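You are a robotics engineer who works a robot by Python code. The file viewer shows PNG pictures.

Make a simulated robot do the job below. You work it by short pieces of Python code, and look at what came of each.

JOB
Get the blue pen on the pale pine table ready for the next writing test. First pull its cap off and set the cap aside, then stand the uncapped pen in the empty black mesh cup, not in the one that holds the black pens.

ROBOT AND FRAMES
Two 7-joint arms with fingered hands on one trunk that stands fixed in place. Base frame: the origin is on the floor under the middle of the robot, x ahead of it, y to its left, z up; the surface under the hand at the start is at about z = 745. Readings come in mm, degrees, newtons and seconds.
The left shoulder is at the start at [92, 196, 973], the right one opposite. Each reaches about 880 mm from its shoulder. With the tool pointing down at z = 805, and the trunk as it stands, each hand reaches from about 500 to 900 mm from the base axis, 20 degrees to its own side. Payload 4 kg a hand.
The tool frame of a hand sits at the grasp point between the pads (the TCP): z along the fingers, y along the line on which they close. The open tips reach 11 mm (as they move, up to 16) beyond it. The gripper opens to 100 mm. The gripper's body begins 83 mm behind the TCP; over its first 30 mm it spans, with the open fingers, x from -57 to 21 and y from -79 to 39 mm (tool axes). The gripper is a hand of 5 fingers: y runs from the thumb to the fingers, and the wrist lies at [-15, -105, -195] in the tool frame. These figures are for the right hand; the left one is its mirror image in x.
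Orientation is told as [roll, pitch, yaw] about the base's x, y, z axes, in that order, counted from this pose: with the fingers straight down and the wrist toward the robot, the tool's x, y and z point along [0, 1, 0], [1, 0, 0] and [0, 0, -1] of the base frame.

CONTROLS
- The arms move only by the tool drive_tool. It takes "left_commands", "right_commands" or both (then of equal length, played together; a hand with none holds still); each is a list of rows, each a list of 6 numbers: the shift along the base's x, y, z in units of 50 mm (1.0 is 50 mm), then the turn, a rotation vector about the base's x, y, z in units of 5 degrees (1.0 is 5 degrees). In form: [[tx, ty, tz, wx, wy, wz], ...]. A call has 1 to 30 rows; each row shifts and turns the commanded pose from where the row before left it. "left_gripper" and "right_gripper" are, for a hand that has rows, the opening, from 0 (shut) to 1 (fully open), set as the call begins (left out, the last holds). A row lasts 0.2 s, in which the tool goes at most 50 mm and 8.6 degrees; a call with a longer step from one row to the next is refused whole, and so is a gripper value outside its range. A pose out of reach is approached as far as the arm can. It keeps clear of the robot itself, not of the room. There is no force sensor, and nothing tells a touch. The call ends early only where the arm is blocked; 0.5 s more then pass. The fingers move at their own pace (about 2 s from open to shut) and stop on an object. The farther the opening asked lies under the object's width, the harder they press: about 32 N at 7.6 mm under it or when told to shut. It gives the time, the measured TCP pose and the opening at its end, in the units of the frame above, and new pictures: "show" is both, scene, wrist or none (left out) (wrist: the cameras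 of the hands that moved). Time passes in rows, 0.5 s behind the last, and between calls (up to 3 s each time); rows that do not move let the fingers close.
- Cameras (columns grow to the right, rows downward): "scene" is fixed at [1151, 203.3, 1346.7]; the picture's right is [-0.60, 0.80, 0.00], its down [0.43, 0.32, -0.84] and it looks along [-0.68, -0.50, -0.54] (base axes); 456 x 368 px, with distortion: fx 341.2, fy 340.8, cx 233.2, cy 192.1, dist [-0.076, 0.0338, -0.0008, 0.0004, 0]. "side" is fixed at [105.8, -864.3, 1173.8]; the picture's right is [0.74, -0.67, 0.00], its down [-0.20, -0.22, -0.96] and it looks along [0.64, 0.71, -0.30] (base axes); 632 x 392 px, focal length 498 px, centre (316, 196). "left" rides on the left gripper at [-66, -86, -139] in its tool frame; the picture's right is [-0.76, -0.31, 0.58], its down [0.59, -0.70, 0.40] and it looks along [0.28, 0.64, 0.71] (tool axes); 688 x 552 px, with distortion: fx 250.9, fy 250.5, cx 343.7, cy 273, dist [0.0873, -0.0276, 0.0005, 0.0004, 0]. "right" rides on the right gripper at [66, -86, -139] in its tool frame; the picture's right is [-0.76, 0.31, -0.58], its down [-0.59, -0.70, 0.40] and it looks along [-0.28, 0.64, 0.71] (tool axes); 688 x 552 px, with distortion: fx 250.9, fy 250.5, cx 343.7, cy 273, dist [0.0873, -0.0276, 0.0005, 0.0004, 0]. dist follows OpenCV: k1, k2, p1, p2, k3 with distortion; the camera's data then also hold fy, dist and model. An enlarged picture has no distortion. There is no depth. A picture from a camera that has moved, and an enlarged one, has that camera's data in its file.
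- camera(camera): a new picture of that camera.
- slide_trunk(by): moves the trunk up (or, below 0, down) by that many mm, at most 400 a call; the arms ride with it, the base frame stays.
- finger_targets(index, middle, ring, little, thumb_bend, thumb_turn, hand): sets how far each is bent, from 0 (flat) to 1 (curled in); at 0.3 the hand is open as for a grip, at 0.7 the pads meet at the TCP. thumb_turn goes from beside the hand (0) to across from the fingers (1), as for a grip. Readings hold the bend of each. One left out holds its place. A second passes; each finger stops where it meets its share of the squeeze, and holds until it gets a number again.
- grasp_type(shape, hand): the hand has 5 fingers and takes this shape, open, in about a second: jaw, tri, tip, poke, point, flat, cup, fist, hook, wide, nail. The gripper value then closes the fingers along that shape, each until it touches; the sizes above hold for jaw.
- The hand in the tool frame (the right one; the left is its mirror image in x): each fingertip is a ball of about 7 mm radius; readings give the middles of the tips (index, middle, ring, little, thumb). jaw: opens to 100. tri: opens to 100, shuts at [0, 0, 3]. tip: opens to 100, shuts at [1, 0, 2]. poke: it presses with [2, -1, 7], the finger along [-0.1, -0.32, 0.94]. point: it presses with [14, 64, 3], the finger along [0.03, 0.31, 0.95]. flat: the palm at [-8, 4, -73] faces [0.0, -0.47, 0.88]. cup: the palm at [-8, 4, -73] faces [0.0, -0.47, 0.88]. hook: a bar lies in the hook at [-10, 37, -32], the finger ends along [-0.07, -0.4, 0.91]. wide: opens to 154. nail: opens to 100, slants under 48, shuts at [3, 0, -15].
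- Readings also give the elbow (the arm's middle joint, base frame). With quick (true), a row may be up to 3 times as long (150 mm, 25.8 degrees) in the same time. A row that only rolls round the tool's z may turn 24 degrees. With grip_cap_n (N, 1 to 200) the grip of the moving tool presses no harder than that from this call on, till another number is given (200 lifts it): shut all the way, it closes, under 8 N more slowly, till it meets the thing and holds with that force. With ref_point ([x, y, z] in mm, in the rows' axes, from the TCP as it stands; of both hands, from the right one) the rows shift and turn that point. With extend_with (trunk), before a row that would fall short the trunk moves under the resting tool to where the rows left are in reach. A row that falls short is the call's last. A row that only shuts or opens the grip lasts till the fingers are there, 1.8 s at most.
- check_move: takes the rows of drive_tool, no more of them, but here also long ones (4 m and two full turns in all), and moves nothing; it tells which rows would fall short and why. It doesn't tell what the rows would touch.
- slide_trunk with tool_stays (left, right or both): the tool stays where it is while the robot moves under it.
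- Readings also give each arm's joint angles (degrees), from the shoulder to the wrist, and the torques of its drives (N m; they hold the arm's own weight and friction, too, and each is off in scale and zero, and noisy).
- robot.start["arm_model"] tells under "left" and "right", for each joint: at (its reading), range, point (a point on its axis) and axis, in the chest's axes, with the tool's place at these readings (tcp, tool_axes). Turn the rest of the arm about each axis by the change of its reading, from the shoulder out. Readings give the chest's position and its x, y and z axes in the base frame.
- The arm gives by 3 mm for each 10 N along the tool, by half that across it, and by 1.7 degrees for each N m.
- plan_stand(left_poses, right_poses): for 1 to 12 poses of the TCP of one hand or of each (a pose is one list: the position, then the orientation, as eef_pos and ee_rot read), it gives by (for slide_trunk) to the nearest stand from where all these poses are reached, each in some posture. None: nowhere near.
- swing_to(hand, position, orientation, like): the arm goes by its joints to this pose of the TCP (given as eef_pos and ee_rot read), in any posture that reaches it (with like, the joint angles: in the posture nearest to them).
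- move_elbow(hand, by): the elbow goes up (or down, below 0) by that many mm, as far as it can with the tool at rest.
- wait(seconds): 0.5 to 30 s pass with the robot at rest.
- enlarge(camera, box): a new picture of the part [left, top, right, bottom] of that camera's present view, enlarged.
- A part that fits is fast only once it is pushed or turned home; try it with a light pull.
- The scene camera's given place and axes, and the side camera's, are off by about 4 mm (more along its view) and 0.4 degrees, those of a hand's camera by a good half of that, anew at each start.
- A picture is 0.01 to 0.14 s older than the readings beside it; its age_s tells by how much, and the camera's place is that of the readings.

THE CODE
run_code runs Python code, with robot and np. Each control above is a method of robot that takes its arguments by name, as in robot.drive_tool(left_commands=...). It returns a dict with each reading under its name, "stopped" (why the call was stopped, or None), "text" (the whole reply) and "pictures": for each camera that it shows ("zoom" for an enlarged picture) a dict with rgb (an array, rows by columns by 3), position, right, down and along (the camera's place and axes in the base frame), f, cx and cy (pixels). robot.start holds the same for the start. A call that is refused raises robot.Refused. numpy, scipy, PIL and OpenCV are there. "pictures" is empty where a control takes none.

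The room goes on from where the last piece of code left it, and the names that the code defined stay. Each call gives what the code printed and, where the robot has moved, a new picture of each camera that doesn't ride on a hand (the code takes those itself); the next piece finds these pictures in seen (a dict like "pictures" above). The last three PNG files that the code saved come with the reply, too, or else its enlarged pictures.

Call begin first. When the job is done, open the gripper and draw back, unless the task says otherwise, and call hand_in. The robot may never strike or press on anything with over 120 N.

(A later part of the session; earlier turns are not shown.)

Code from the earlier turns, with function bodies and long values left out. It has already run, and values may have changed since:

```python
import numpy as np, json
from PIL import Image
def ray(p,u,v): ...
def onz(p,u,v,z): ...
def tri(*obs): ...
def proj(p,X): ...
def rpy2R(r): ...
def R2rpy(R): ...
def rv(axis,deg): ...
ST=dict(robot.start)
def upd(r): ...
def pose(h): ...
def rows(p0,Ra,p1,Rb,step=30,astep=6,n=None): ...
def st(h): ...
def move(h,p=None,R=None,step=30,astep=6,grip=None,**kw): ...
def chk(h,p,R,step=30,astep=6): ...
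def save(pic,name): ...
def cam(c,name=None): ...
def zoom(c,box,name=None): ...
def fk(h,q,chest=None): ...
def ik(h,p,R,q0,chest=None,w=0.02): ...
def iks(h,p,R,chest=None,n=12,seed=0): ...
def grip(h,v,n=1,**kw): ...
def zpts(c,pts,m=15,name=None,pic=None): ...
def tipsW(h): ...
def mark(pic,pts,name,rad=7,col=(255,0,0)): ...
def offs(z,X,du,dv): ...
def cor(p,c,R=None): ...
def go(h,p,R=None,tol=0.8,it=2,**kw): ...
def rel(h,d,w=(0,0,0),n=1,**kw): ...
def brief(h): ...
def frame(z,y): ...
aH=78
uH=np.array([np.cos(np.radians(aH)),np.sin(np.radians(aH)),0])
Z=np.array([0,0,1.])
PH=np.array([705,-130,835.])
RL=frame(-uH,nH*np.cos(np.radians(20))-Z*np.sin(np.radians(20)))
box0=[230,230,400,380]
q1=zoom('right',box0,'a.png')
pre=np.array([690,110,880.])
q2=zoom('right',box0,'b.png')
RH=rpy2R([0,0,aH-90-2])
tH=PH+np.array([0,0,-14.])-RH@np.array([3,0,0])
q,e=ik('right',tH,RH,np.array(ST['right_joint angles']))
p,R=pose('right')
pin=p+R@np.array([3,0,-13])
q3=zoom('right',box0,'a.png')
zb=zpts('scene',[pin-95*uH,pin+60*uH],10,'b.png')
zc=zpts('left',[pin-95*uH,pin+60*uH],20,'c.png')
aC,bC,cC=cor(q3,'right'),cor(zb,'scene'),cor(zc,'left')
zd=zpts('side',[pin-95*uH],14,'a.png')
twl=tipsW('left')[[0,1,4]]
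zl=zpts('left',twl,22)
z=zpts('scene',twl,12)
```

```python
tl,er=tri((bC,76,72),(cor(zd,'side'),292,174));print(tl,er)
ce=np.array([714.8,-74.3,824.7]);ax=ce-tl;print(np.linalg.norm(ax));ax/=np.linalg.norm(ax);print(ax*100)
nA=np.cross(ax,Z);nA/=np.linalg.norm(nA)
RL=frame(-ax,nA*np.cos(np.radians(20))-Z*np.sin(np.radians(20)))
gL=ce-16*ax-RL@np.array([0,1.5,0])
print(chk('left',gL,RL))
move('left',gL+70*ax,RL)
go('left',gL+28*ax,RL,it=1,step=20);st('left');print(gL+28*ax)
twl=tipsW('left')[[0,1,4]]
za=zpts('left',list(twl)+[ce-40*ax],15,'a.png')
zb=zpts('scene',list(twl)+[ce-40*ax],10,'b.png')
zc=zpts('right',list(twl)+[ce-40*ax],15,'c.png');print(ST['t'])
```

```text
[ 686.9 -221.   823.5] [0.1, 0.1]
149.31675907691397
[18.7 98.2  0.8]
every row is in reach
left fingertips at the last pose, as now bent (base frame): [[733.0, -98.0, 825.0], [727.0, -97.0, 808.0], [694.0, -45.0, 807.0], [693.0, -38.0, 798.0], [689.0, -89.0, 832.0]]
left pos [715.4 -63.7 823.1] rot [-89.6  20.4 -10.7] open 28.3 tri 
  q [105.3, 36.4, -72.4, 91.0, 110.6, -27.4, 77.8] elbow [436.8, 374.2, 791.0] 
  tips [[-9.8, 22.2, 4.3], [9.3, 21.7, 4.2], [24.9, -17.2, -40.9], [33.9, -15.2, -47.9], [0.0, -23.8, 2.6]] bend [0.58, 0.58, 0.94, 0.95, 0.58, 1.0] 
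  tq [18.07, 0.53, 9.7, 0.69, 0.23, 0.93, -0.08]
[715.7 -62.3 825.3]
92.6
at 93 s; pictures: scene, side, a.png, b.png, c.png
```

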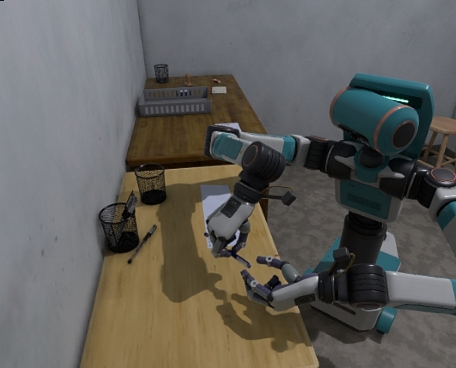

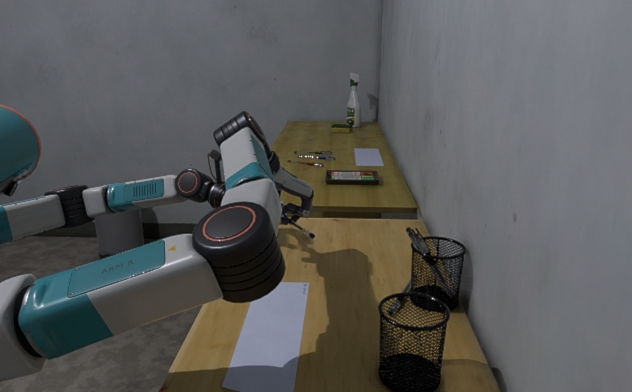

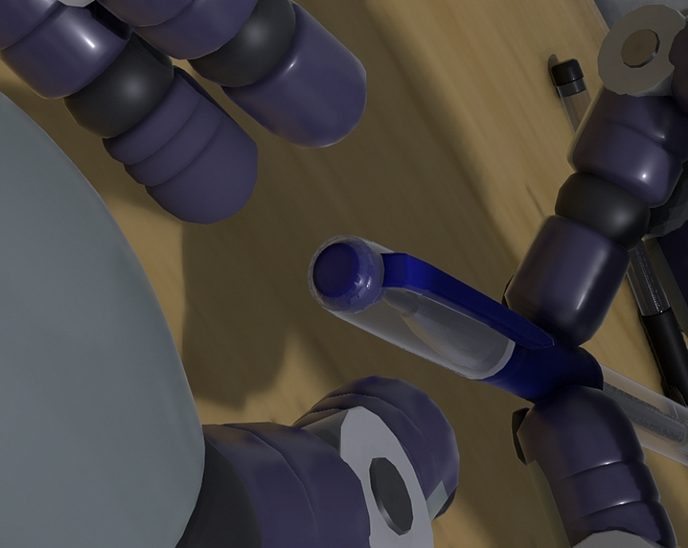

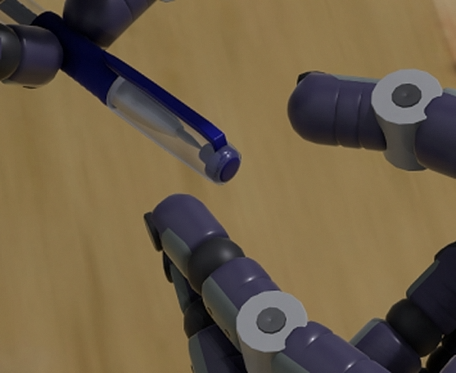

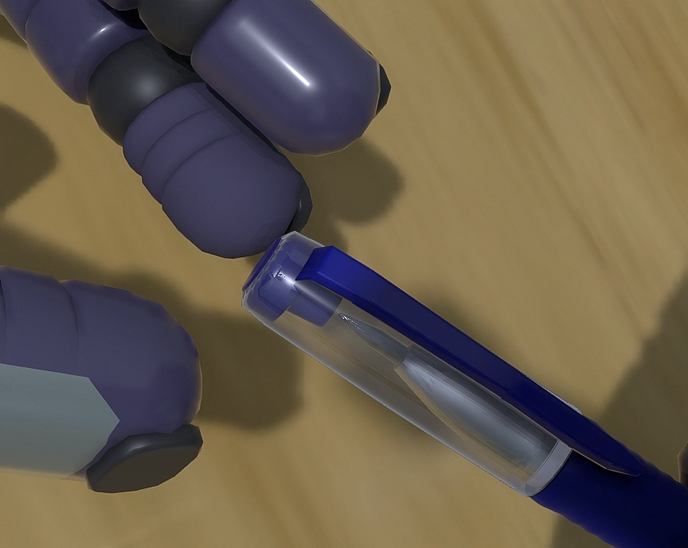

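```python
aC,bC,cC=cor(za,'left'),cor(zb,'scene'),cor(zc,'right')
pl,Rl=pose('left')
res={}
for k,ob in dict(index=[(aC,315,95),(bC,183,226),(cC,318,94)],middle=[(aC,207,172),(cC,232,200)],thumb=[(aC,398,436),(bC,322,108),(cC,130,372)],end=[(aC,337,271),(bC,229,168),(cC,264,264)]).items():
    x,e=tri(*ob);res[k]=x;print(k,x,Rl.T@(x-pl),e)
```

```text
index [737.2 -72.  826.3] [-11.1  20.4   4.1] [0.2, 0.4, 0.5]
middle [730.7 -69.7 810.3] [ 6.3 19.5  3.1] [0.4, 0.4]
thumb [694.4 -62.8 835.5] [ -4.4 -23.9   3. ] [0.6, 0.1, 0.6]
end [715.4 -73.3 825.4] [-2.8  0.9  9.4] [0.2, 1.2, 1.1]
at 93 s; pictures: none, as the robot has not moved
```

```python
rel('left',Rl@np.array([0,0.8,25.]),n=4,left_gripper=0.16);st('left')
twl=tipsW('left')[[0,1,4]]
z0=zpts('left',list(twl)+[ce-50*ax],15,'a.png')
grip('left',0.0,grip_cap_n=10);upd(robot.wait(seconds=0.5));st('left');brief('right')
twl=tipsW('left')[[0,1,4]]
zb=zpts('scene',list(twl)+[ce-70*ax,ce],10,'b.png')
zc=zpts('right',list(twl)+[ce-60*ax,ce],15,'c.png');print(ST['t'])
```

```text
left pos [710.8 -87.6 824.2] rot [-89.6  20.4 -10.7] open 16.9 tri 
  q [106.9, 34.1, -75.1, 91.3, 106.7, -24.8, 82.8] elbow [442.6, 359.7, 794.9] 
  tips [[-8.0, 15.3, 3.9], [8.8, 15.5, 4.3], [24.9, -17.2, -40.9], [33.7, -16.5, -49.3], [0.0, -15.9, 2.6]] bend [0.63, 0.63, 0.94, 0.96, 0.63, 1.0] 
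  tq [18.27, 0.55, 9.53, 1.66, 0.27, 0.9, -0.09]
left pos [710.4 -87.4 825. ] rot [-89.6  20.3 -10.6] open 6.4 tri 
  q [106.8, 34.1, -74.9, 91.4, 106.6, -24.9, 82.8] elbow [445.0, 363.3, 794.3] 
  tips [[-7.9, 13.5, 3.3], [8.7, 3.8, 1.6], [23.1, -18.6, -47.3], [32.5, -18.0, -55.7], [0.0, -7.7, 1.4]] bend [0.65, 0.72, 0.98, 1.0, 0.68, 1.0] 
  tq [18.4, 0.76, 8.62, 1.08, 0.09, 1.02, -0.03]
[ 702.3 -132.9  812.9] [  0.3   0.3 -13.8] 4.2 [18.59, -1.25, 7.83, -1.17, -0.73, 0.03, -0.08]
96.0
at 96 s; pictures: scene, side, a.png, b.png, c.png
```

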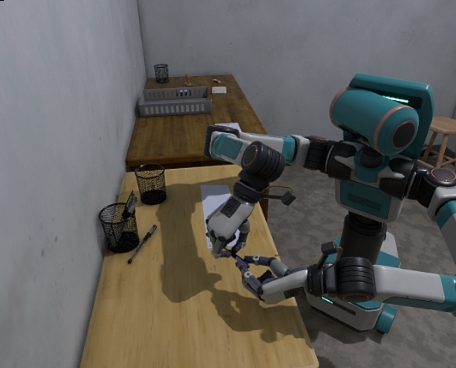

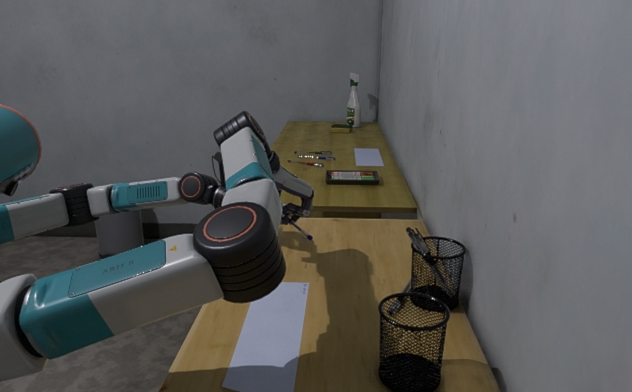

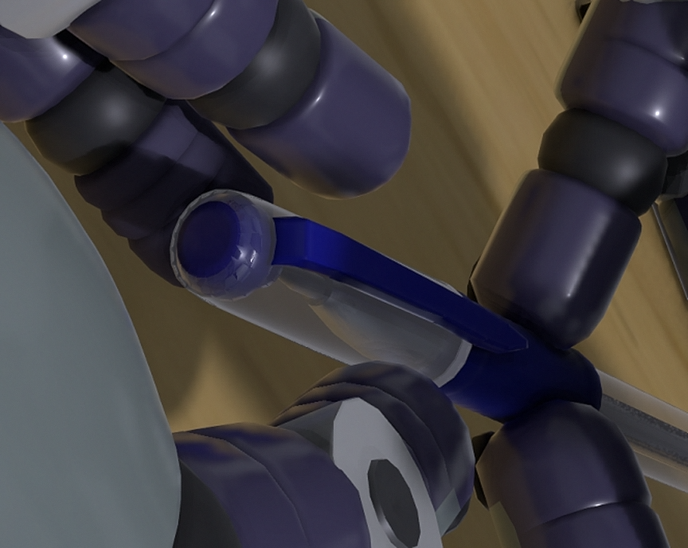

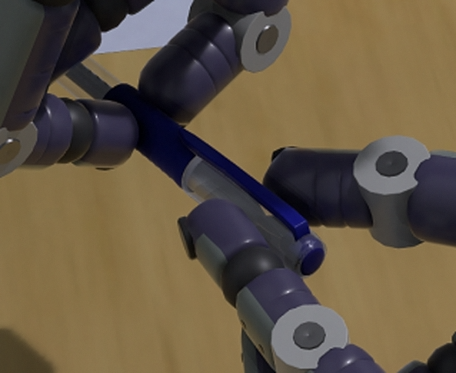

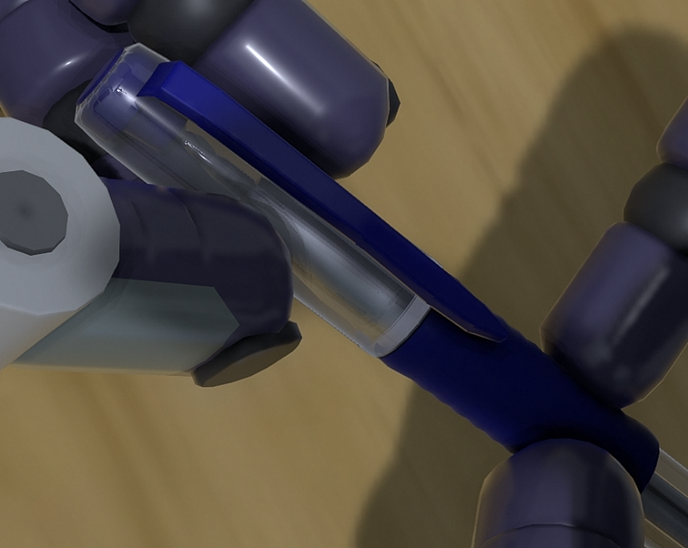

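```python
grip('left',0.15);st('left')
grip('left',0.045,grip_cap_n=30);upd(robot.wait(seconds=0.5));st('left');brief('right')
twl=tipsW('left')[[0,1,4]]
za=zpts('left',list(twl)+[ce-50*ax,ce],15,'a.png')
zb=zpts('scene',list(twl)+[ce-70*ax,ce],10,'b.png')
zc=zpts('right',list(twl)+[ce-60*ax,ce],15,'c.png');print(ST['t'])
```

```text
left pos [710.8 -87.3 823.7] rot [-89.6  20.4 -10.6] open 13.2 tri 
  q [106.8, 34.0, -74.9, 91.2, 106.7, -25.0, 82.7] elbow [445.0, 363.3, 794.3] 
  tips [[-7.5, 15.6, 3.3], [9.1, 7.9, 2.0], [22.9, -18.6, -47.4], [31.7, -17.5, -56.2], [-0.5, -12.2, 0.5]] bend [0.63, 0.7, 0.97, 1.0, 0.64, 1.0] 
  tq [18.38, -0.16, 9.61, 1.23, 0.07, 1.04, -0.1]
left pos [710.8 -87.4 824.4] rot [-89.6  20.4 -10.6] open 3.7 tri 
  q [106.7, 34.1, -74.8, 91.2, 106.7, -25.0, 82.6] elbow [442.1, 362.6, 792.7] 
  tips [[-9.0, 11.7, 3.0], [9.7, 1.2, 0.7], [22.6, -20.5, -53.2], [32.4, -17.2, -62.4], [1.2, -8.2, 2.0]] bend [0.66, 0.73, 1.0, 1.0, 0.69, 1.0] 
  tq [17.7, 1.12, 9.16, 0.78, 0.16, 1.0, -0.09]
[ 703.  -133.5  811.8] [  0.3   0.3 -13.8] 4.2 [18.62, -0.88, 7.91, -1.09, -0.52, 0.21, -0.11]
99.0
at 99 s; pictures: scene, side, a.png, b.png, c.png
```

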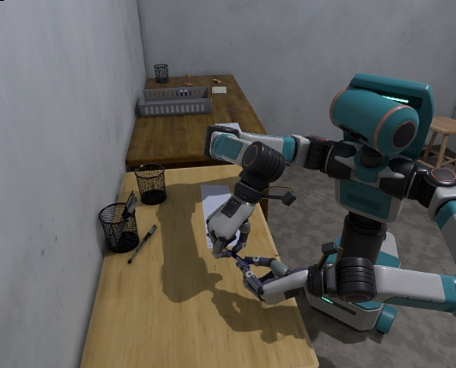

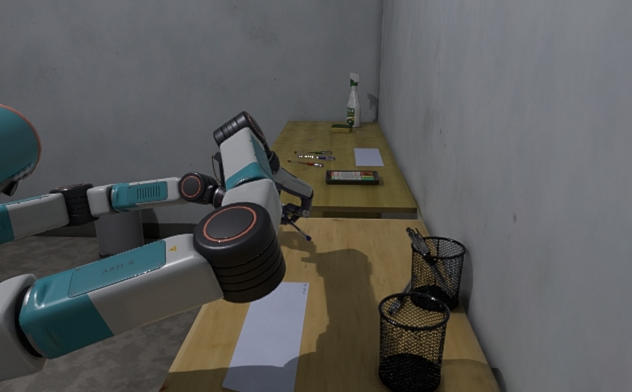

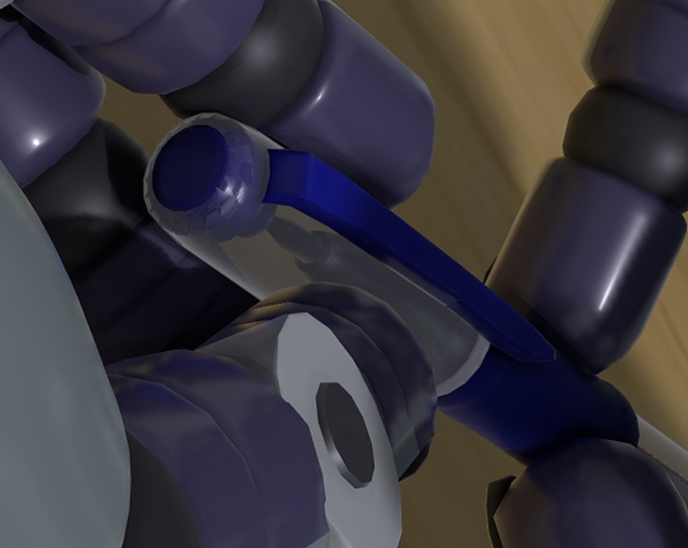

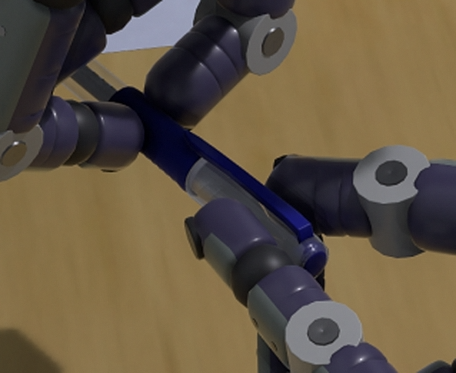

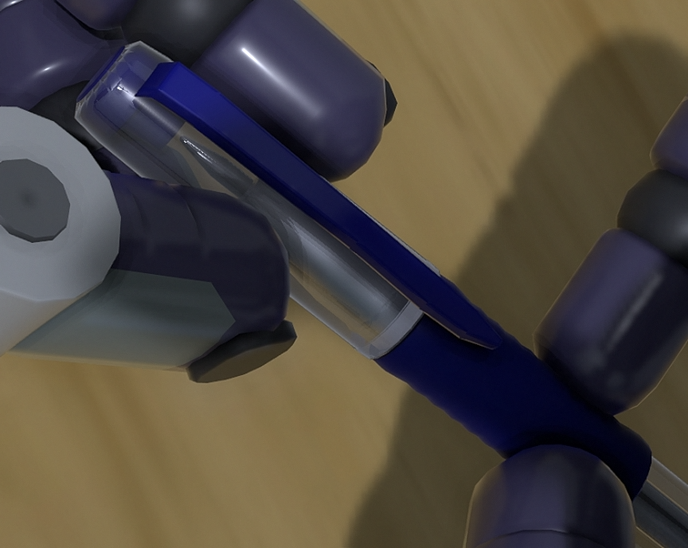

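```python
upd(robot.finger_targets(hand='left',index=0.61,middle=0.61,thumb_bend=0.61));st('left');brief('right')
twl=tipsW('left')[[0,1,4]]
za=zpts('left',list(twl)+[ce-50*ax,ce],15,'a.png')
zb=zpts('scene',list(twl)+[ce-70*ax,ce],10,'b.png')
zc=zpts('right',list(twl)+[ce-60*ax,ce],15,'c.png');print(ST['t'])
```

```text
left pos [710.8 -87.5 824.4] rot [-89.6  20.4 -10.6] open 23.9 fingers 
  q [106.7, 34.1, -74.8, 91.2, 106.7, -24.9, 82.7] elbow [442.1, 362.6, 792.7] 
  tips [[-5.5, 18.3, 3.6], [11.0, 18.4, 4.2], [23.0, -19.3, -53.9], [32.3, -17.5, -62.0], [1.0, -19.4, 1.3]] bend [0.62, 0.61, 1.0, 1.0, 0.59, 1.0] 
  tq [18.91, -0.69, 9.02, 0.91, 0.18, 0.97, -0.08]
[ 702.8 -133.5  811.7] [  0.3   0.3 -13.8] 4.1 [18.72, -1.02, 7.87, -1.26, -0.65, 0.22, -0.08]
100.1
at 100 s; pictures: scene, side, a.png, b.png, c.png
```

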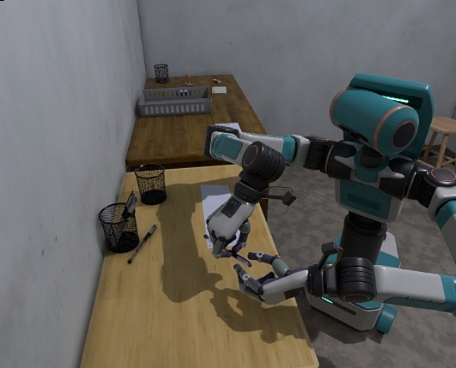

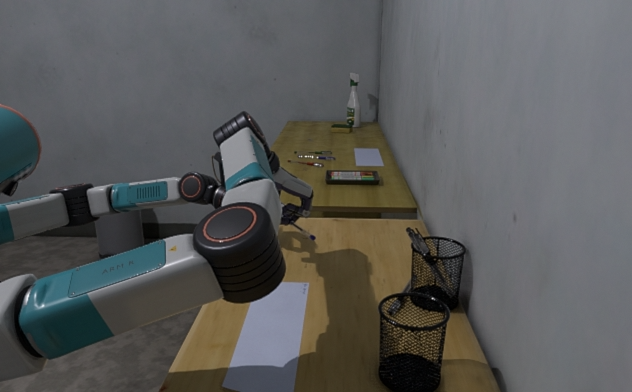

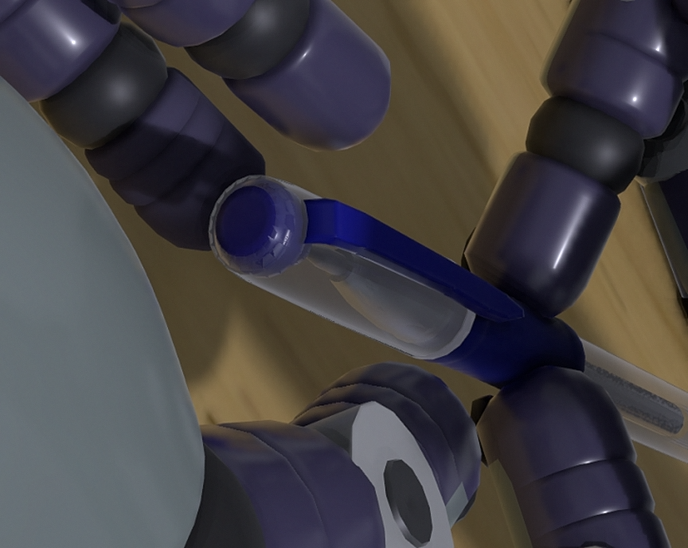

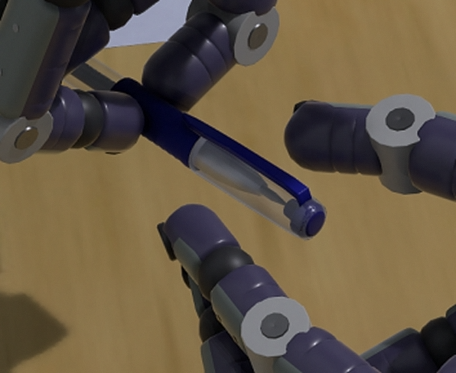

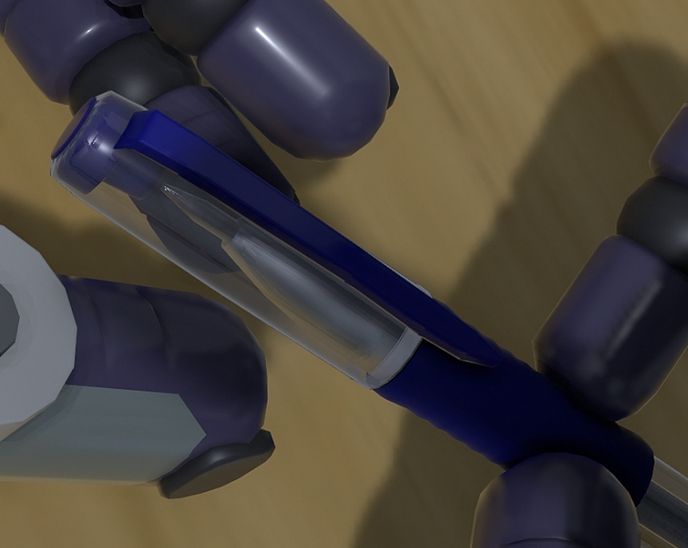

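```python
aC,bC,cC=cor(za,'left'),cor(zb,'scene'),cor(zc,'right')
pl,Rl=pose('left')
for k,ob in dict(index=[(aC,336,94),(bC,190,237),(cC,325,92)],thumb=[(aC,412,428),(bC,319,136),(cC,195,378)],end=[(aC,247,225),(bC,314,221),(cC,74,130)],mouth=[(aC,436,320),(bC,205,153),(cC,397,358)]).items():
    x,e=tri(*ob);res[k]=x;print(k,x,Rl.T@(x-pl),e)
zd=zpts('side',[tl],14,'a.png');ze=zpts('scene',[tl],12,'b.png')
```

```text
index [730.8 -95.8 824.5] [-7.5 19.8  4.5] [1.4, 1.0, 1.2]
thumb [693.  -86.4 833. ] [ -1.9 -19.6   2.2] [0.8, 0.5, 0.6]
end [712.9 -72.7 827.7] [ -2.8  -1.7 -15. ] [0.3, 1.2, 1.2]
mouth [ 706.3 -109.4  824.5] [-0.1 -0.4 22.4] [1.1, 0.7, 1.1]
at 100 s; pictures: a.png, b.png
```

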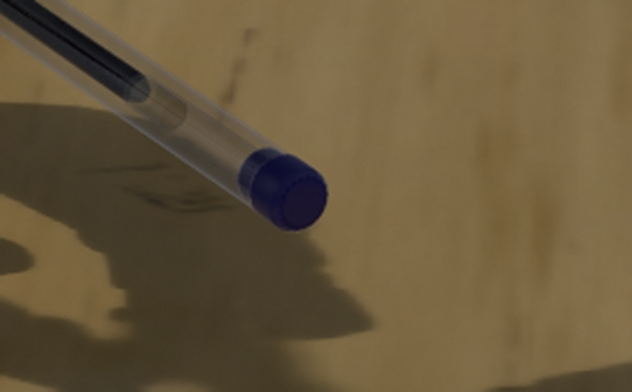

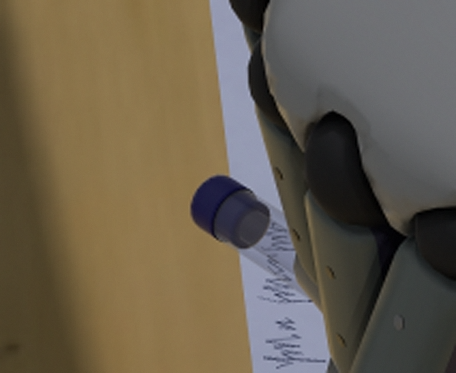

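```python
rel('left',Rl@np.array([-2.2,-2.0,0]),n=1)
upd(robot.finger_targets(hand='left',index=0.676,middle=0.672,thumb_bend=0.665));st('left')
twl=tipsW('left')[[0,1,4]]
z0=zpts('right',list(twl)+[ce-60*ax,ce],15,'a.png')
upd(robot.finger_targets(hand='left',thumb_bend=0.73));st('left');brief('right')
twl=tipsW('left')[[0,1,4]]
za=zpts('left',list(twl)+[ce-50*ax,ce],15,'b.png')
zc=zpts('right',list(twl)+[ce-60*ax,ce],15,'c.png');print(ST['t'])
```

```text
left pos [710.4 -87.3 827.2] rot [-89.6  20.4 -10.9] open 6.4 fingers 
  q [107.0, 34.1, -74.8, 91.4, 106.7, -25.2, 82.9] elbow [444.3, 366.3, 796.6] 
  tips [[-6.3, 6.0, 2.2], [10.8, 11.2, 3.9], [23.0, -19.3, -53.9], [32.3, -17.5, -62.0], [0.0, -12.8, 3.4]] bend [0.71, 0.67, 1.0, 1.0, 0.67, 1.0] 
  tq [17.82, 0.09, 9.54, 0.91, 0.18, 1.01, -0.12]
left pos [709.3 -87.6 826.9] rot [-89.6  20.3 -10.7] open 0.1 fingers 
  q [107.1, 34.2, -74.9, 91.4, 106.4, -25.1, 83.2] elbow [443.4, 364.4, 796.2] 
  tips [[-6.7, 15.8, 4.1], [10.2, 15.3, 6.0], [23.0, -19.3, -53.9], [32.3, -17.5, -62.0], [-4.6, 2.8, -2.9]] bend [0.64, 0.62, 1.0, 1.0, 0.75, 1.0] 
  tq [19.23, -0.72, 10.18, 1.76, 0.37, 1.18, 0.02]
[ 703.3 -134.   811.8] [  0.2  -0.1 -14.1] 4.4 [17.7, -1.28, 7.52, -1.02, -0.55, 0.42, -0.08]
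103.4
at 103 s; pictures: scene, side, a.png, b.png, c.png
```

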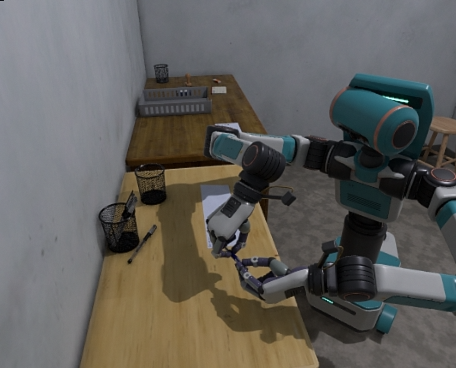

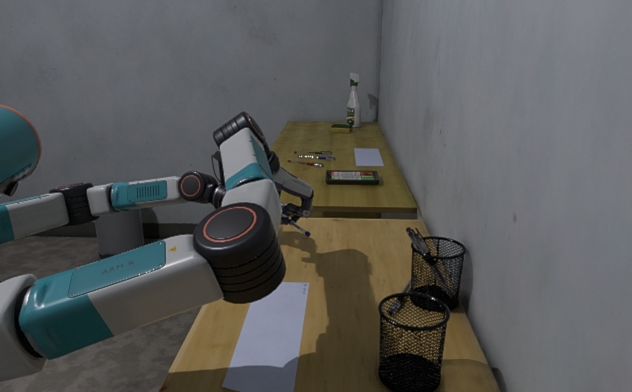

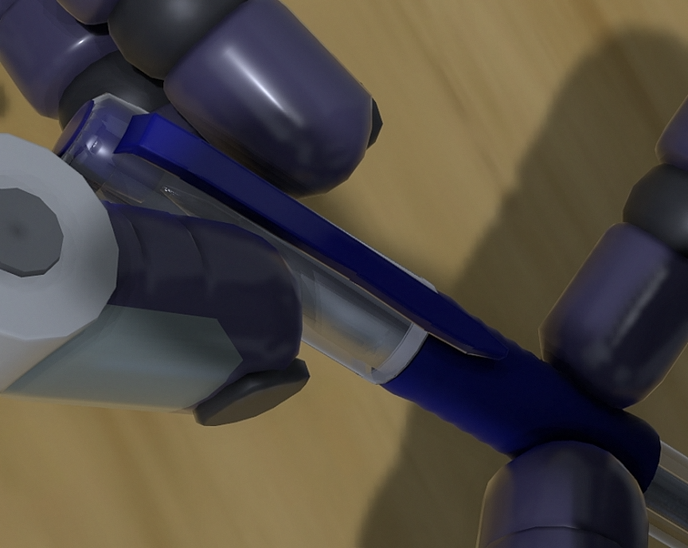

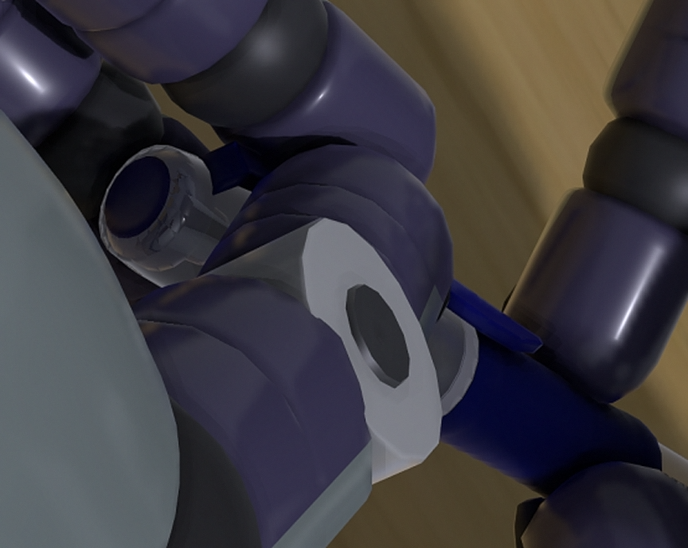

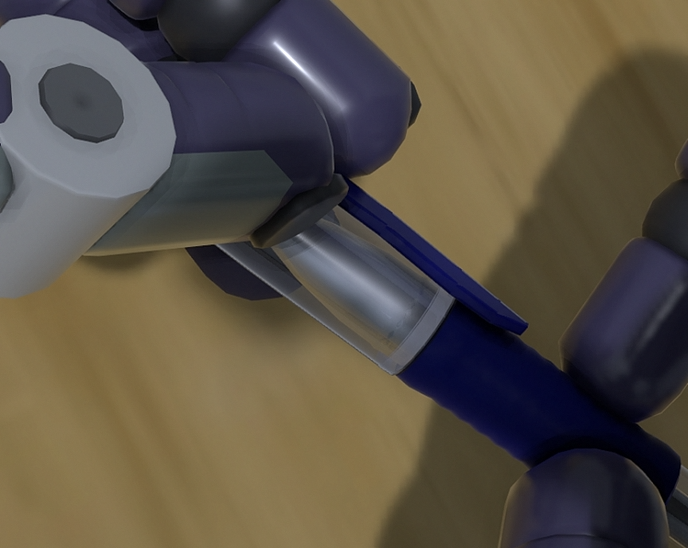

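```python
twr=tipsW('right')[[0,4]];st('right')
pm=twr.mean(0)
za=zpts('left',[pm,pm+40*ax,pm-40*ax],18,'a.png')
zb=zpts('scene',[pm-95*ax,pm+60*ax],10,'b.png')
zc=zpts('side',[pm-95*ax,pm+10*ax],12,'c.png')
```

```text
right pos [ 703.3 -134.   811.8] rot [  0.2  -0.1 -14.1] open 4.4 nail 
  q [132.5, 36.5, -84.3, 95.0, 70.1, -92.8, 69.8] elbow [423.9, -376.4, 919.1] 
  tips [[4.4, 9.5, -15.2], [-8.6, -14.9, -43.1], [-23.2, -18.7, -51.3], [-33.6, -16.0, -58.2], [3.7, -10.3, -16.2]] bend [0.76, 0.98, 1.0, 1.0, 0.47, 1.0] 
  tq [17.7, -1.28, 7.52, -1.02, -0.55, 0.42, -0.08]
at 103 s; pictures: a.png, b.png, c.png
```

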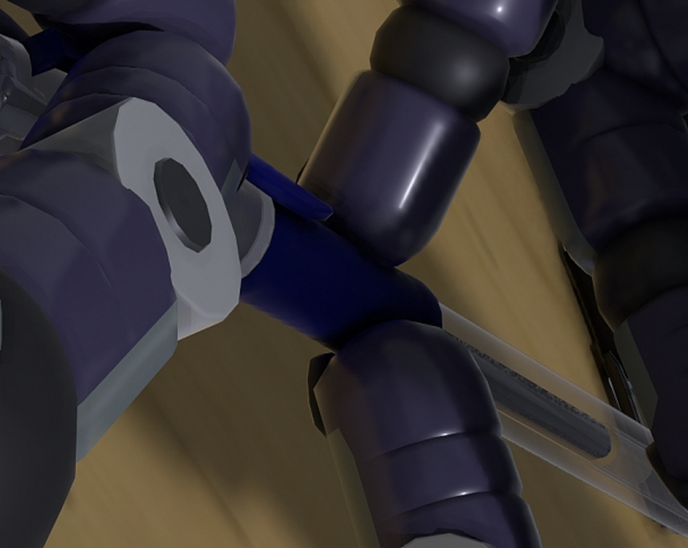

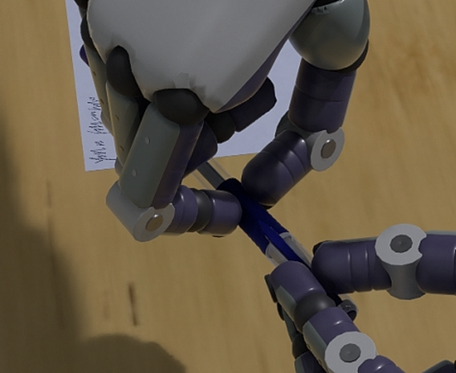

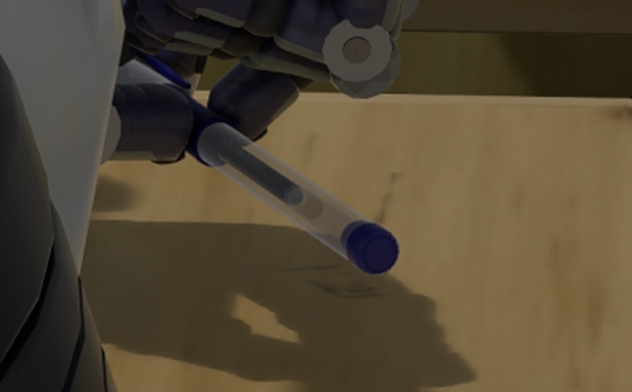

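```python
upd(robot.finger_targets(hand='left',index=0.56,middle=0.56,thumb_bend=0.56));st('left')
rel('left',60*ax,n=3)
upd(robot.grasp_type(shape='tip',hand='left'));st('left')
grip('left',0.22,grip_cap_n=12);st('left')
rel('left',-28*ax,n=2);st('left');brief('right')
twl=tipsW('left')[[0,4]]
za=zpts('left',list(twl)+[ce-50*ax,ce],18,'a.png')
zb=zpts('scene',list(twl)+[ce-70*ax,ce],10,'b.png')
zc=zpts('right',list(twl)+[ce-60*ax,ce],15,'c.png');print(ST['t'])
```

```text
left pos [710.1 -87.7 827.1] rot [-89.7  20.3 -10.7] open 35.8 fingers 
  q [107.1, 34.2, -74.8, 91.5, 106.5, -25.1, 83.2] elbow [444.5, 366.3, 795.5] 
  tips [[-6.3, 24.5, 4.1], [11.1, 24.5, 3.8], [23.0, -19.3, -53.9], [32.3, -17.5, -62.0], [2.2, -25.0, 1.9]] bend [0.56, 0.56, 1.0, 1.0, 0.55, 1.0] 
  tq [17.21, -0.9, 9.52, 0.35, 0.22, 0.85, -0.17]
left pos [721.5 -27.3 828.3] rot [-89.7  20.4 -10.7] open 99.4 tip 
  q [102.6, 39.1, -67.9, 89.9, 114.9, -31.8, 71.8] elbow [422.0, 391.3, 781.1] 
  tips [[-0.7, 55.3, 0.5], [9.5, -9.7, -28.2], [22.8, -18.1, -46.2], [33.2, -17.4, -54.0], [-0.2, -57.7, 3.6]] bend [0.31, 0.89, 0.97, 0.99, 0.3, 0.99] 
  tq [17.77, 0.94, 8.6, 0.81, 0.35, 0.9, -0.06]
left pos [719.7 -26.2 828.6] rot [-89.7  20.4 -10.7] open 22.4 tip 
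  q [102.4, 39.1, -67.8, 89.8, 115.0, -31.9, 71.5] elbow [424.8, 393.8, 780.4] 
  tips [[-0.2, 18.3, 3.8], [8.9, -11.8, -31.6], [23.9, -15.8, -40.7], [33.6, -15.8, -49.7], [-0.3, -18.8, 3.4]] bend [0.6, 0.91, 0.94, 0.96, 0.62, 1.0] 
  tq [18.86, 1.0, 8.83, 1.7, 0.34, 0.91, -0.07]
left pos [714.9 -57.1 827.9] rot [-89.6  20.3 -10.8] open 21.3 tip 
  q [104.3, 37.0, -70.8, 91.1, 110.6, -28.6, 77.3] elbow [431.5, 380.0, 787.4] 
  tips [[-0.2, 18.3, 3.8], [8.9, -11.8, -31.6], [23.9, -15.8, -40.7], [33.6, -15.8, -49.7], [-0.3, -18.8, 3.4]] bend [0.59, 0.91, 0.93, 0.96, 0.62, 1.0] 
  tq [18.34, 1.06, 9.71, 1.89, 0.2, 0.95, -0.08]
[ 703.8 -133.9  812.5] [  0.2  -0.1 -14. ] 3.0 [18.55, -1.62, 7.95, -1.31, -0.71, 0.24, -0.08]
109.9
at 110 s; pictures: scene, side, a.png, b.png, c.png
```

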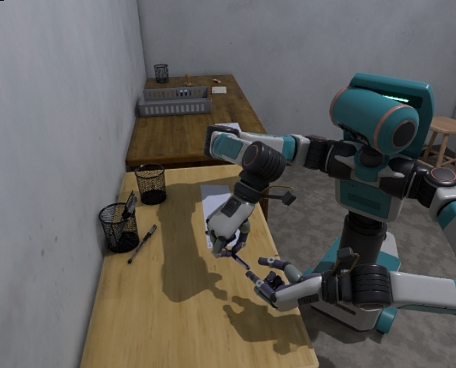

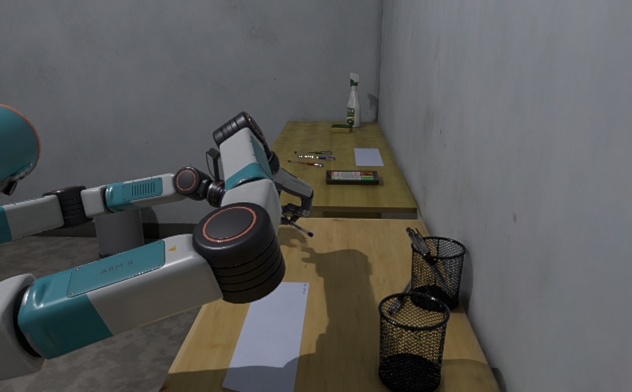

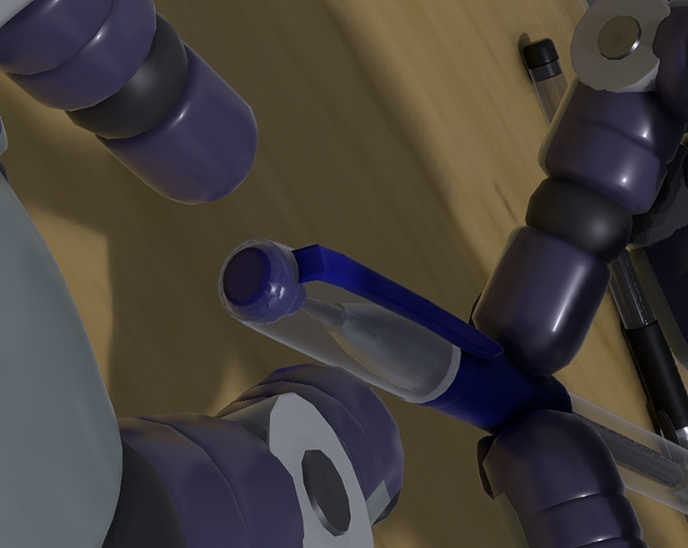

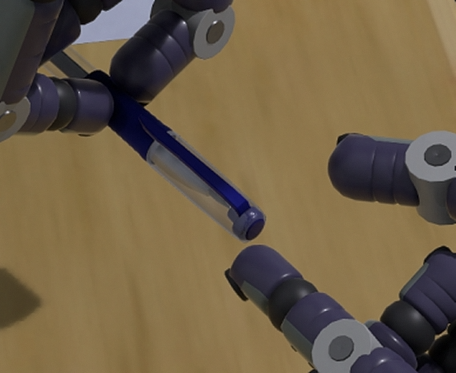

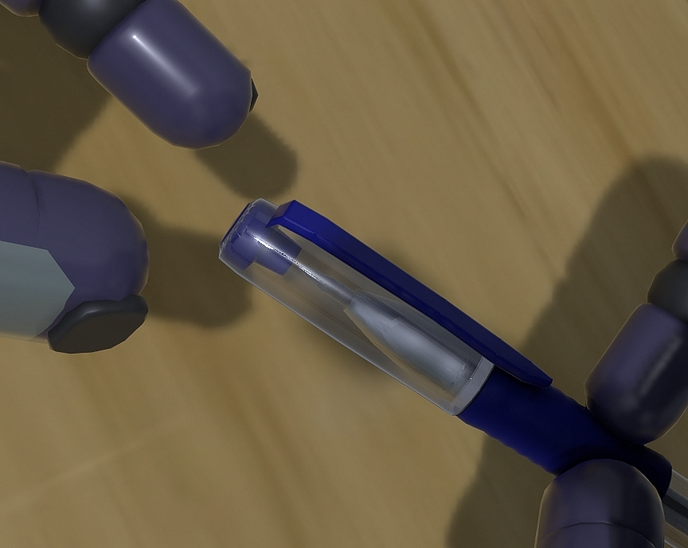

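```python
aC,bC,cC=cor(za,'left'),cor(zb,'scene'),cor(zc,'right')
pl,Rl=pose('left');pr,Rr=pose('right')
for k,ob in dict(index=[(aC,205,152),(bC,259,273),(cC,200,97)],thumb=[(aC,345,428),(bC,357,166),(cC,85,258)],end=[(aC,248,276),(bC,254,228),(cC,237,227)],mouth=[(aC,428,368),(bC,163,152),(cC,474,390)],clip=[(aC,313,262),(bC,243,207),(cC,283,214)]).items():
    x,e=tri(*ob);res[k]=x;print(k,x,Rl.T@(x-pl),Rr.T@(x-pr),e)
zd=zpts('side',[tl,tl+100*ax],12,'a.png')
```

```text
index [729.7 -64.8 822.5] [-0.5 16.8  4.8] [73.3  8.4 -9.7] [1.9, 1.0, 1.4]
thumb [696.5 -58.1 837.3] [ -2.6 -20.    4.4] [ 71.9 -25.3 -24.6] [0.8, 0.7, 0.3]
end [716.6 -75.  819.9] [ 5.6  7.5 17.3] [60.3 -1.8 -7.2] [1.0, 0.9, 1.0]
mouth [ 707.6 -110.9  820.7] [ 5.4  5.3 54.3] [23.3 -1.8 -8.1] [1.5, 1.0, 0.7]
clip [717.1 -78.4 826.2] [-0.7  6.4 20.5] [ 57.1  -0.5 -13.5] [1.0, 0.7, 0.9]
at 110 s; pictures: a.png
```

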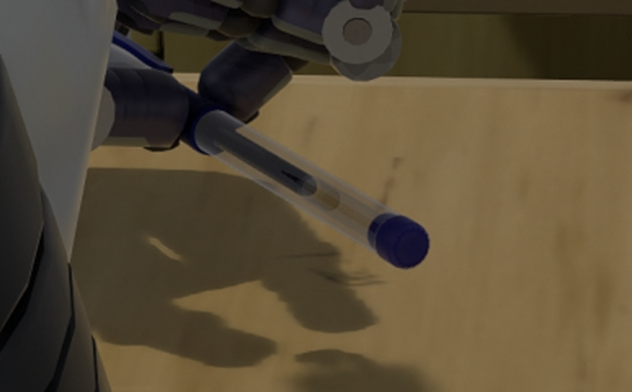

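```python
d=Rl@np.array([7.0,8.0,0])+np.array([0,0,12.])
upd(robot.drive_tool(right_commands=[[0,0,6/50,0,0,0]]*2,left_commands=[list(map(float,np.r_[d/100,0,0,0]))]*2))
rel('left',Rl@np.array([0,-0.5,31.]),n=3,left_gripper=0.16);st('left');brief('right')
twl=tipsW('left')[[0,4]];cm=twl.mean(0)
za=zpts('left',list(twl)+[cm-25*ax,cm+22*ax],16,'a.png')
zb=zpts('scene',list(twl)+[cm-45*ax,cm+22*ax],9,'b.png')
zc=zpts('right',list(twl)+[cm-35*ax,cm+22*ax],14,'c.png');print(ST['t'])
```

```text
left pos [712.8 -86.5 829.7] rot [-89.6  20.3 -10.7] open 13.2 tip 
  q [107.5, 34.0, -75.0, 90.6, 107.8, -25.4, 82.0] elbow [445.9, 364.3, 800.3] 
  tips [[-0.1, 9.1, 2.3], [8.9, -14.2, -37.9], [23.4, -18.4, -44.9], [32.1, -18.1, -54.4], [0.3, -8.6, 1.7]] bend [0.69, 0.95, 0.96, 1.0, 0.65, 1.0] 
  tq [18.62, -1.82, 8.82, 1.82, 0.27, 1.01, -0.09]
[ 704.8 -133.2  824.1] [  0.2  -0.1 -14.1] 2.6 [17.77, -2.07, 7.96, -0.69, -0.39, 0.72, 0.0]
111.7
at 112 s; pictures: scene, side, a.png, b.png, c.png
```

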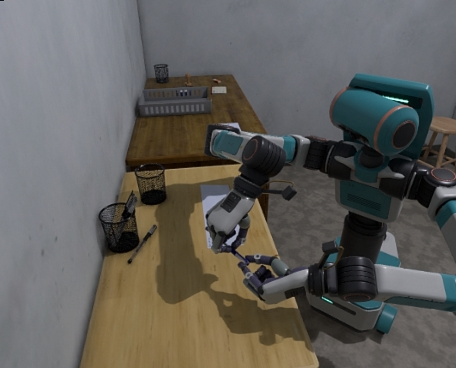

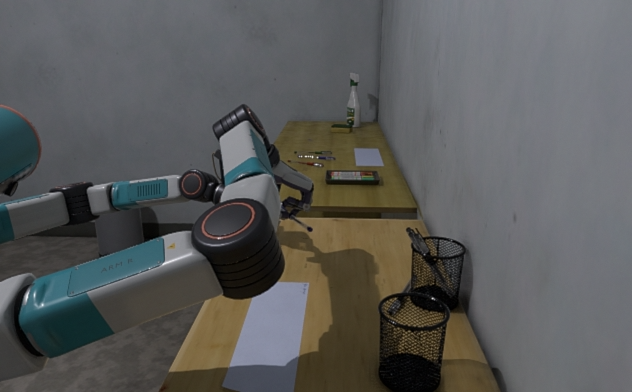

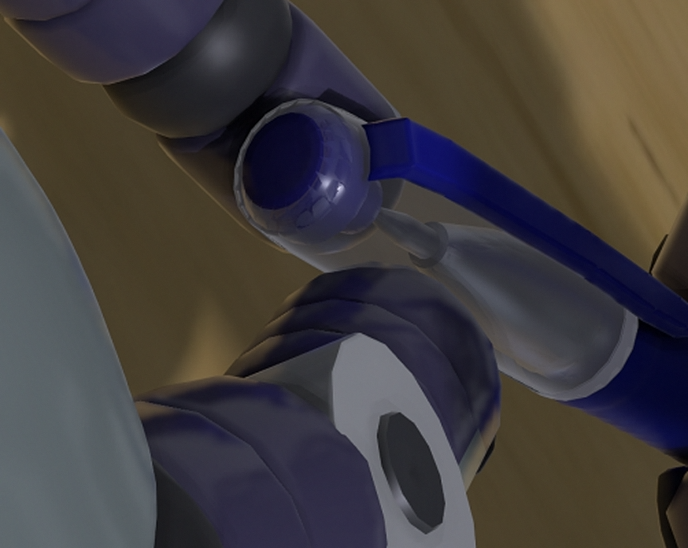

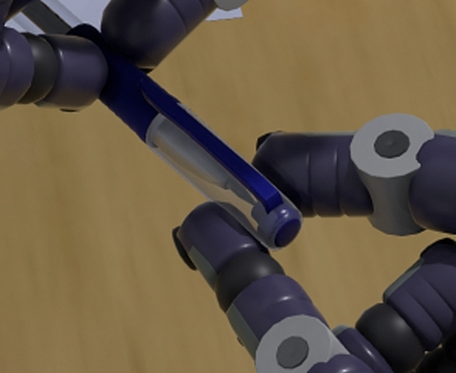

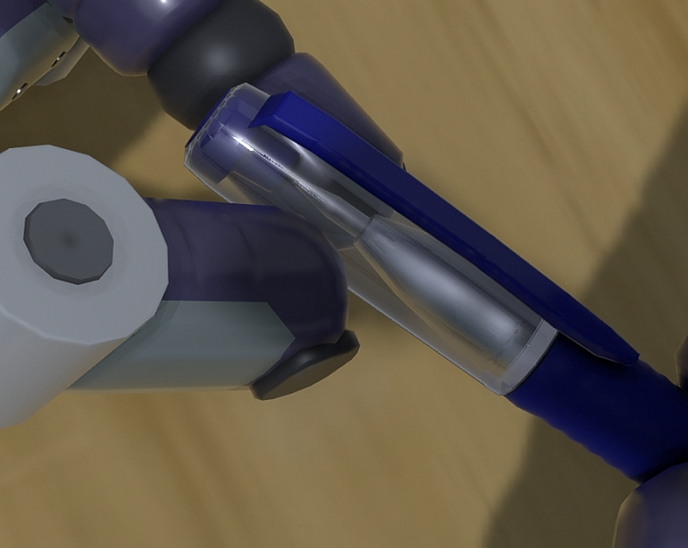

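```python
aC,bC,cC=cor(za,'left'),cor(zb,'scene'),cor(zc,'right')
pl,Rl=pose('left');pr,Rr=pose('right')
for k,ob in dict(index=[(aC,318,170),(bC,217,240),(cC,335,150)],thumb=[(aC,410,365),(bC,293,174),(cC,265,290)],end=[(aC,282,160),(bC,287,232),(cC,212,117)],mouth=[(aC,572,330),(bC,164,131),(cC,530,362)]).items():
    x,e=tri(*ob);res[k]=x;print(k,x,Rl.T@(x-pl),Rr.T@(x-pr),e)
st('right')
zd=zpts('side',[tl+[0,0,12],tl+130*ax+[0,0,12]],12,'a.png')
mark(aC,twl,'b.png');mark(cC,twl,'c.png')
```

```text
index [723.1 -89.1 828.4] [-2.5 10.4  0.6] [47.3  7.1 -4.1] [2.8, 0.9, 2.4]
thumb [705.4 -84.4 835. ] [-2.3 -9.1 -0.7] [ 47.5 -11.3 -10.7] [0.6, 0.4, 0.3]
end [719.1 -75.7 834.1] [ -5.5   2.4 -11.8] [59.2 -0.1 -9.8] [1.2, 0.9, 1.0]
mouth [ 709.6 -112.2  833.4] [-4.2  0.2 25.8] [21.6 -0.5 -9.2] [0.5, 0.5, 0.7]
right pos [ 704.8 -133.2  824.1] rot [  0.2  -0.1 -14.1] open 2.6 nail 
  q [133.3, 36.0, -83.4, 93.8, 70.7, -93.8, 68.7] elbow [424.1, -371.4, 926.0] 
  tips [[4.9, 7.7, -15.3], [-8.6, -14.9, -43.1], [-23.2, -18.7, -51.3], [-33.6, -16.0, -58.2], [1.8, -10.8, -14.7]] bend [0.77, 0.98, 1.0, 1.0, 0.47, 1.0] 
  tq [17.77, -2.07, 7.96, -0.69, -0.39, 0.72, 0.0]
at 112 s; pictures: a.png, b.png, c.png
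```

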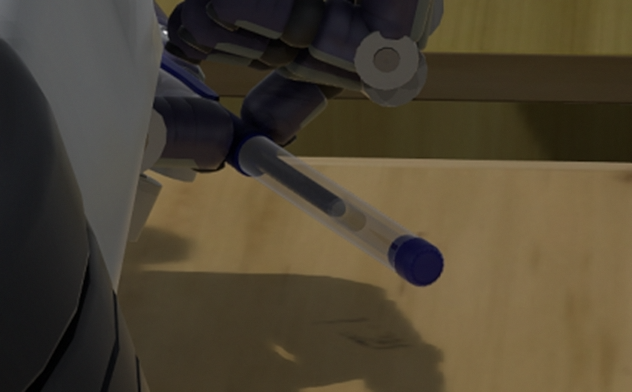

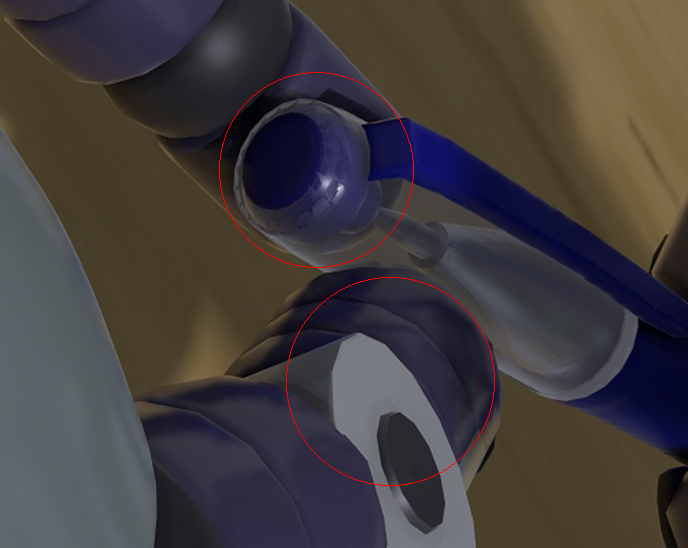

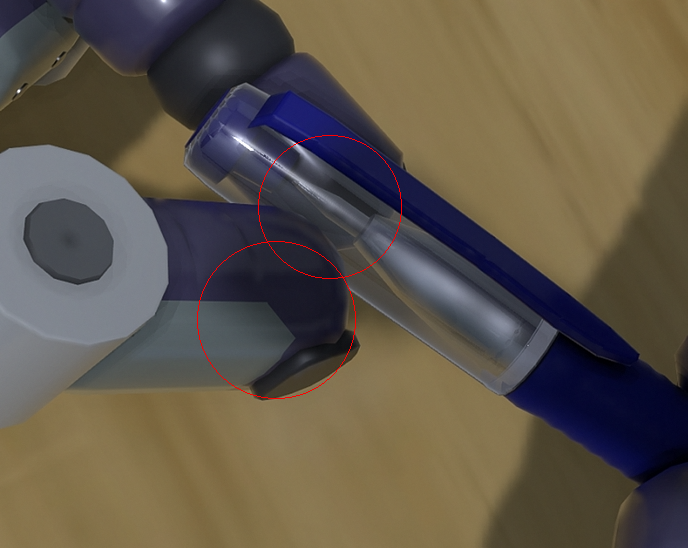

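```python
boxL=[290,285,400,375]
w0=zoom('left',boxL)
rel('left',1.2*ax,n=1);st('left');st('right')
upd(robot.wait(seconds=1.5));st('left');st('right')
w1=zoom('left',boxL)
Image.fromarray(np.hstack([w0['rgb'],w1['rgb']])).save('a.png')
zb=zpts('scene',list(twl)+[cm-45*ax,cm+22*ax],9,'b.png')
zc=zoom('right',box0,'c.png');print(ST['t'])
```

```text
left pos [714.1 -86.8 829. ] rot [-89.6  20.3 -10.7] open 3.6 tip 
  q [107.4, 33.9, -74.9, 90.5, 107.9, -25.4, 81.9] elbow [443.5, 363.9, 796.9] 
  tips [[-1.7, 8.6, 1.5], [8.9, -15.7, -40.4], [23.2, -17.7, -47.2], [31.3, -17.1, -55.4], [0.3, -8.7, 1.7]] bend [0.69, 0.96, 0.97, 1.0, 0.68, 1.0] 
  tq [17.47, -0.24, 9.37, 0.51, 0.12, 1.08, -0.04]
right pos [ 703.5 -133.1  824.1] rot [  0.3   0.  -14. ] open 2.6 nail 
  q [133.3, 36.0, -83.4, 93.8, 70.8, -93.7, 68.8] elbow [425.3, -371.6, 924.4] 
  tips [[4.9, 7.7, -15.3], [-8.6, -14.9, -43.1], [-23.2, -18.7, -51.3], [-33.6, -16.0, -58.2], [2.6, -10.6, -14.6]] bend [0.77, 0.98, 1.0, 1.0, 0.47, 1.0] 
  tq [18.56, -1.76, 7.65, -1.4, -0.57, 0.18, -0.12]
left pos [714.5 -86.7 828.9] rot [-89.6  20.3 -10.7] open 3.1 tip 
  q [107.4, 33.9, -74.9, 90.5, 107.9, -25.4, 81.9] elbow [443.5, 363.9, 796.9] 
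  tips [[-1.7, 8.6, 1.5], [9.1, -11.9, -34.6], [24.5, -16.7, -43.4], [33.3, -14.9, -50.9], [0.2, -8.9, 3.1]] bend [0.69, 0.93, 0.95, 0.97, 0.68, 1.0] 
  tq [18.26, -0.15, 9.38, 0.74, 0.08, 1.09, -0.07]
right pos [ 703.8 -133.3  824. ] rot [  0.2   0.  -14. ] open 2.6 nail 
  q [133.3, 36.0, -83.4, 93.8, 70.8, -93.7, 68.8] elbow [425.3, -371.6, 924.4] 
  tips [[4.9, 7.7, -15.3], [-8.6, -14.9, -43.1], [-23.2, -18.7, -51.3], [-33.6, -16.0, -58.2], [2.6, -10.6, -14.6]] bend [0.77, 0.98, 1.0, 1.0, 0.47, 1.0] 
  tq [18.39, -1.01, 7.6, -1.1, -0.61, 0.23, -0.1]
113.9
at 114 s; pictures: scene, side, a.png, b.png, c.png
```

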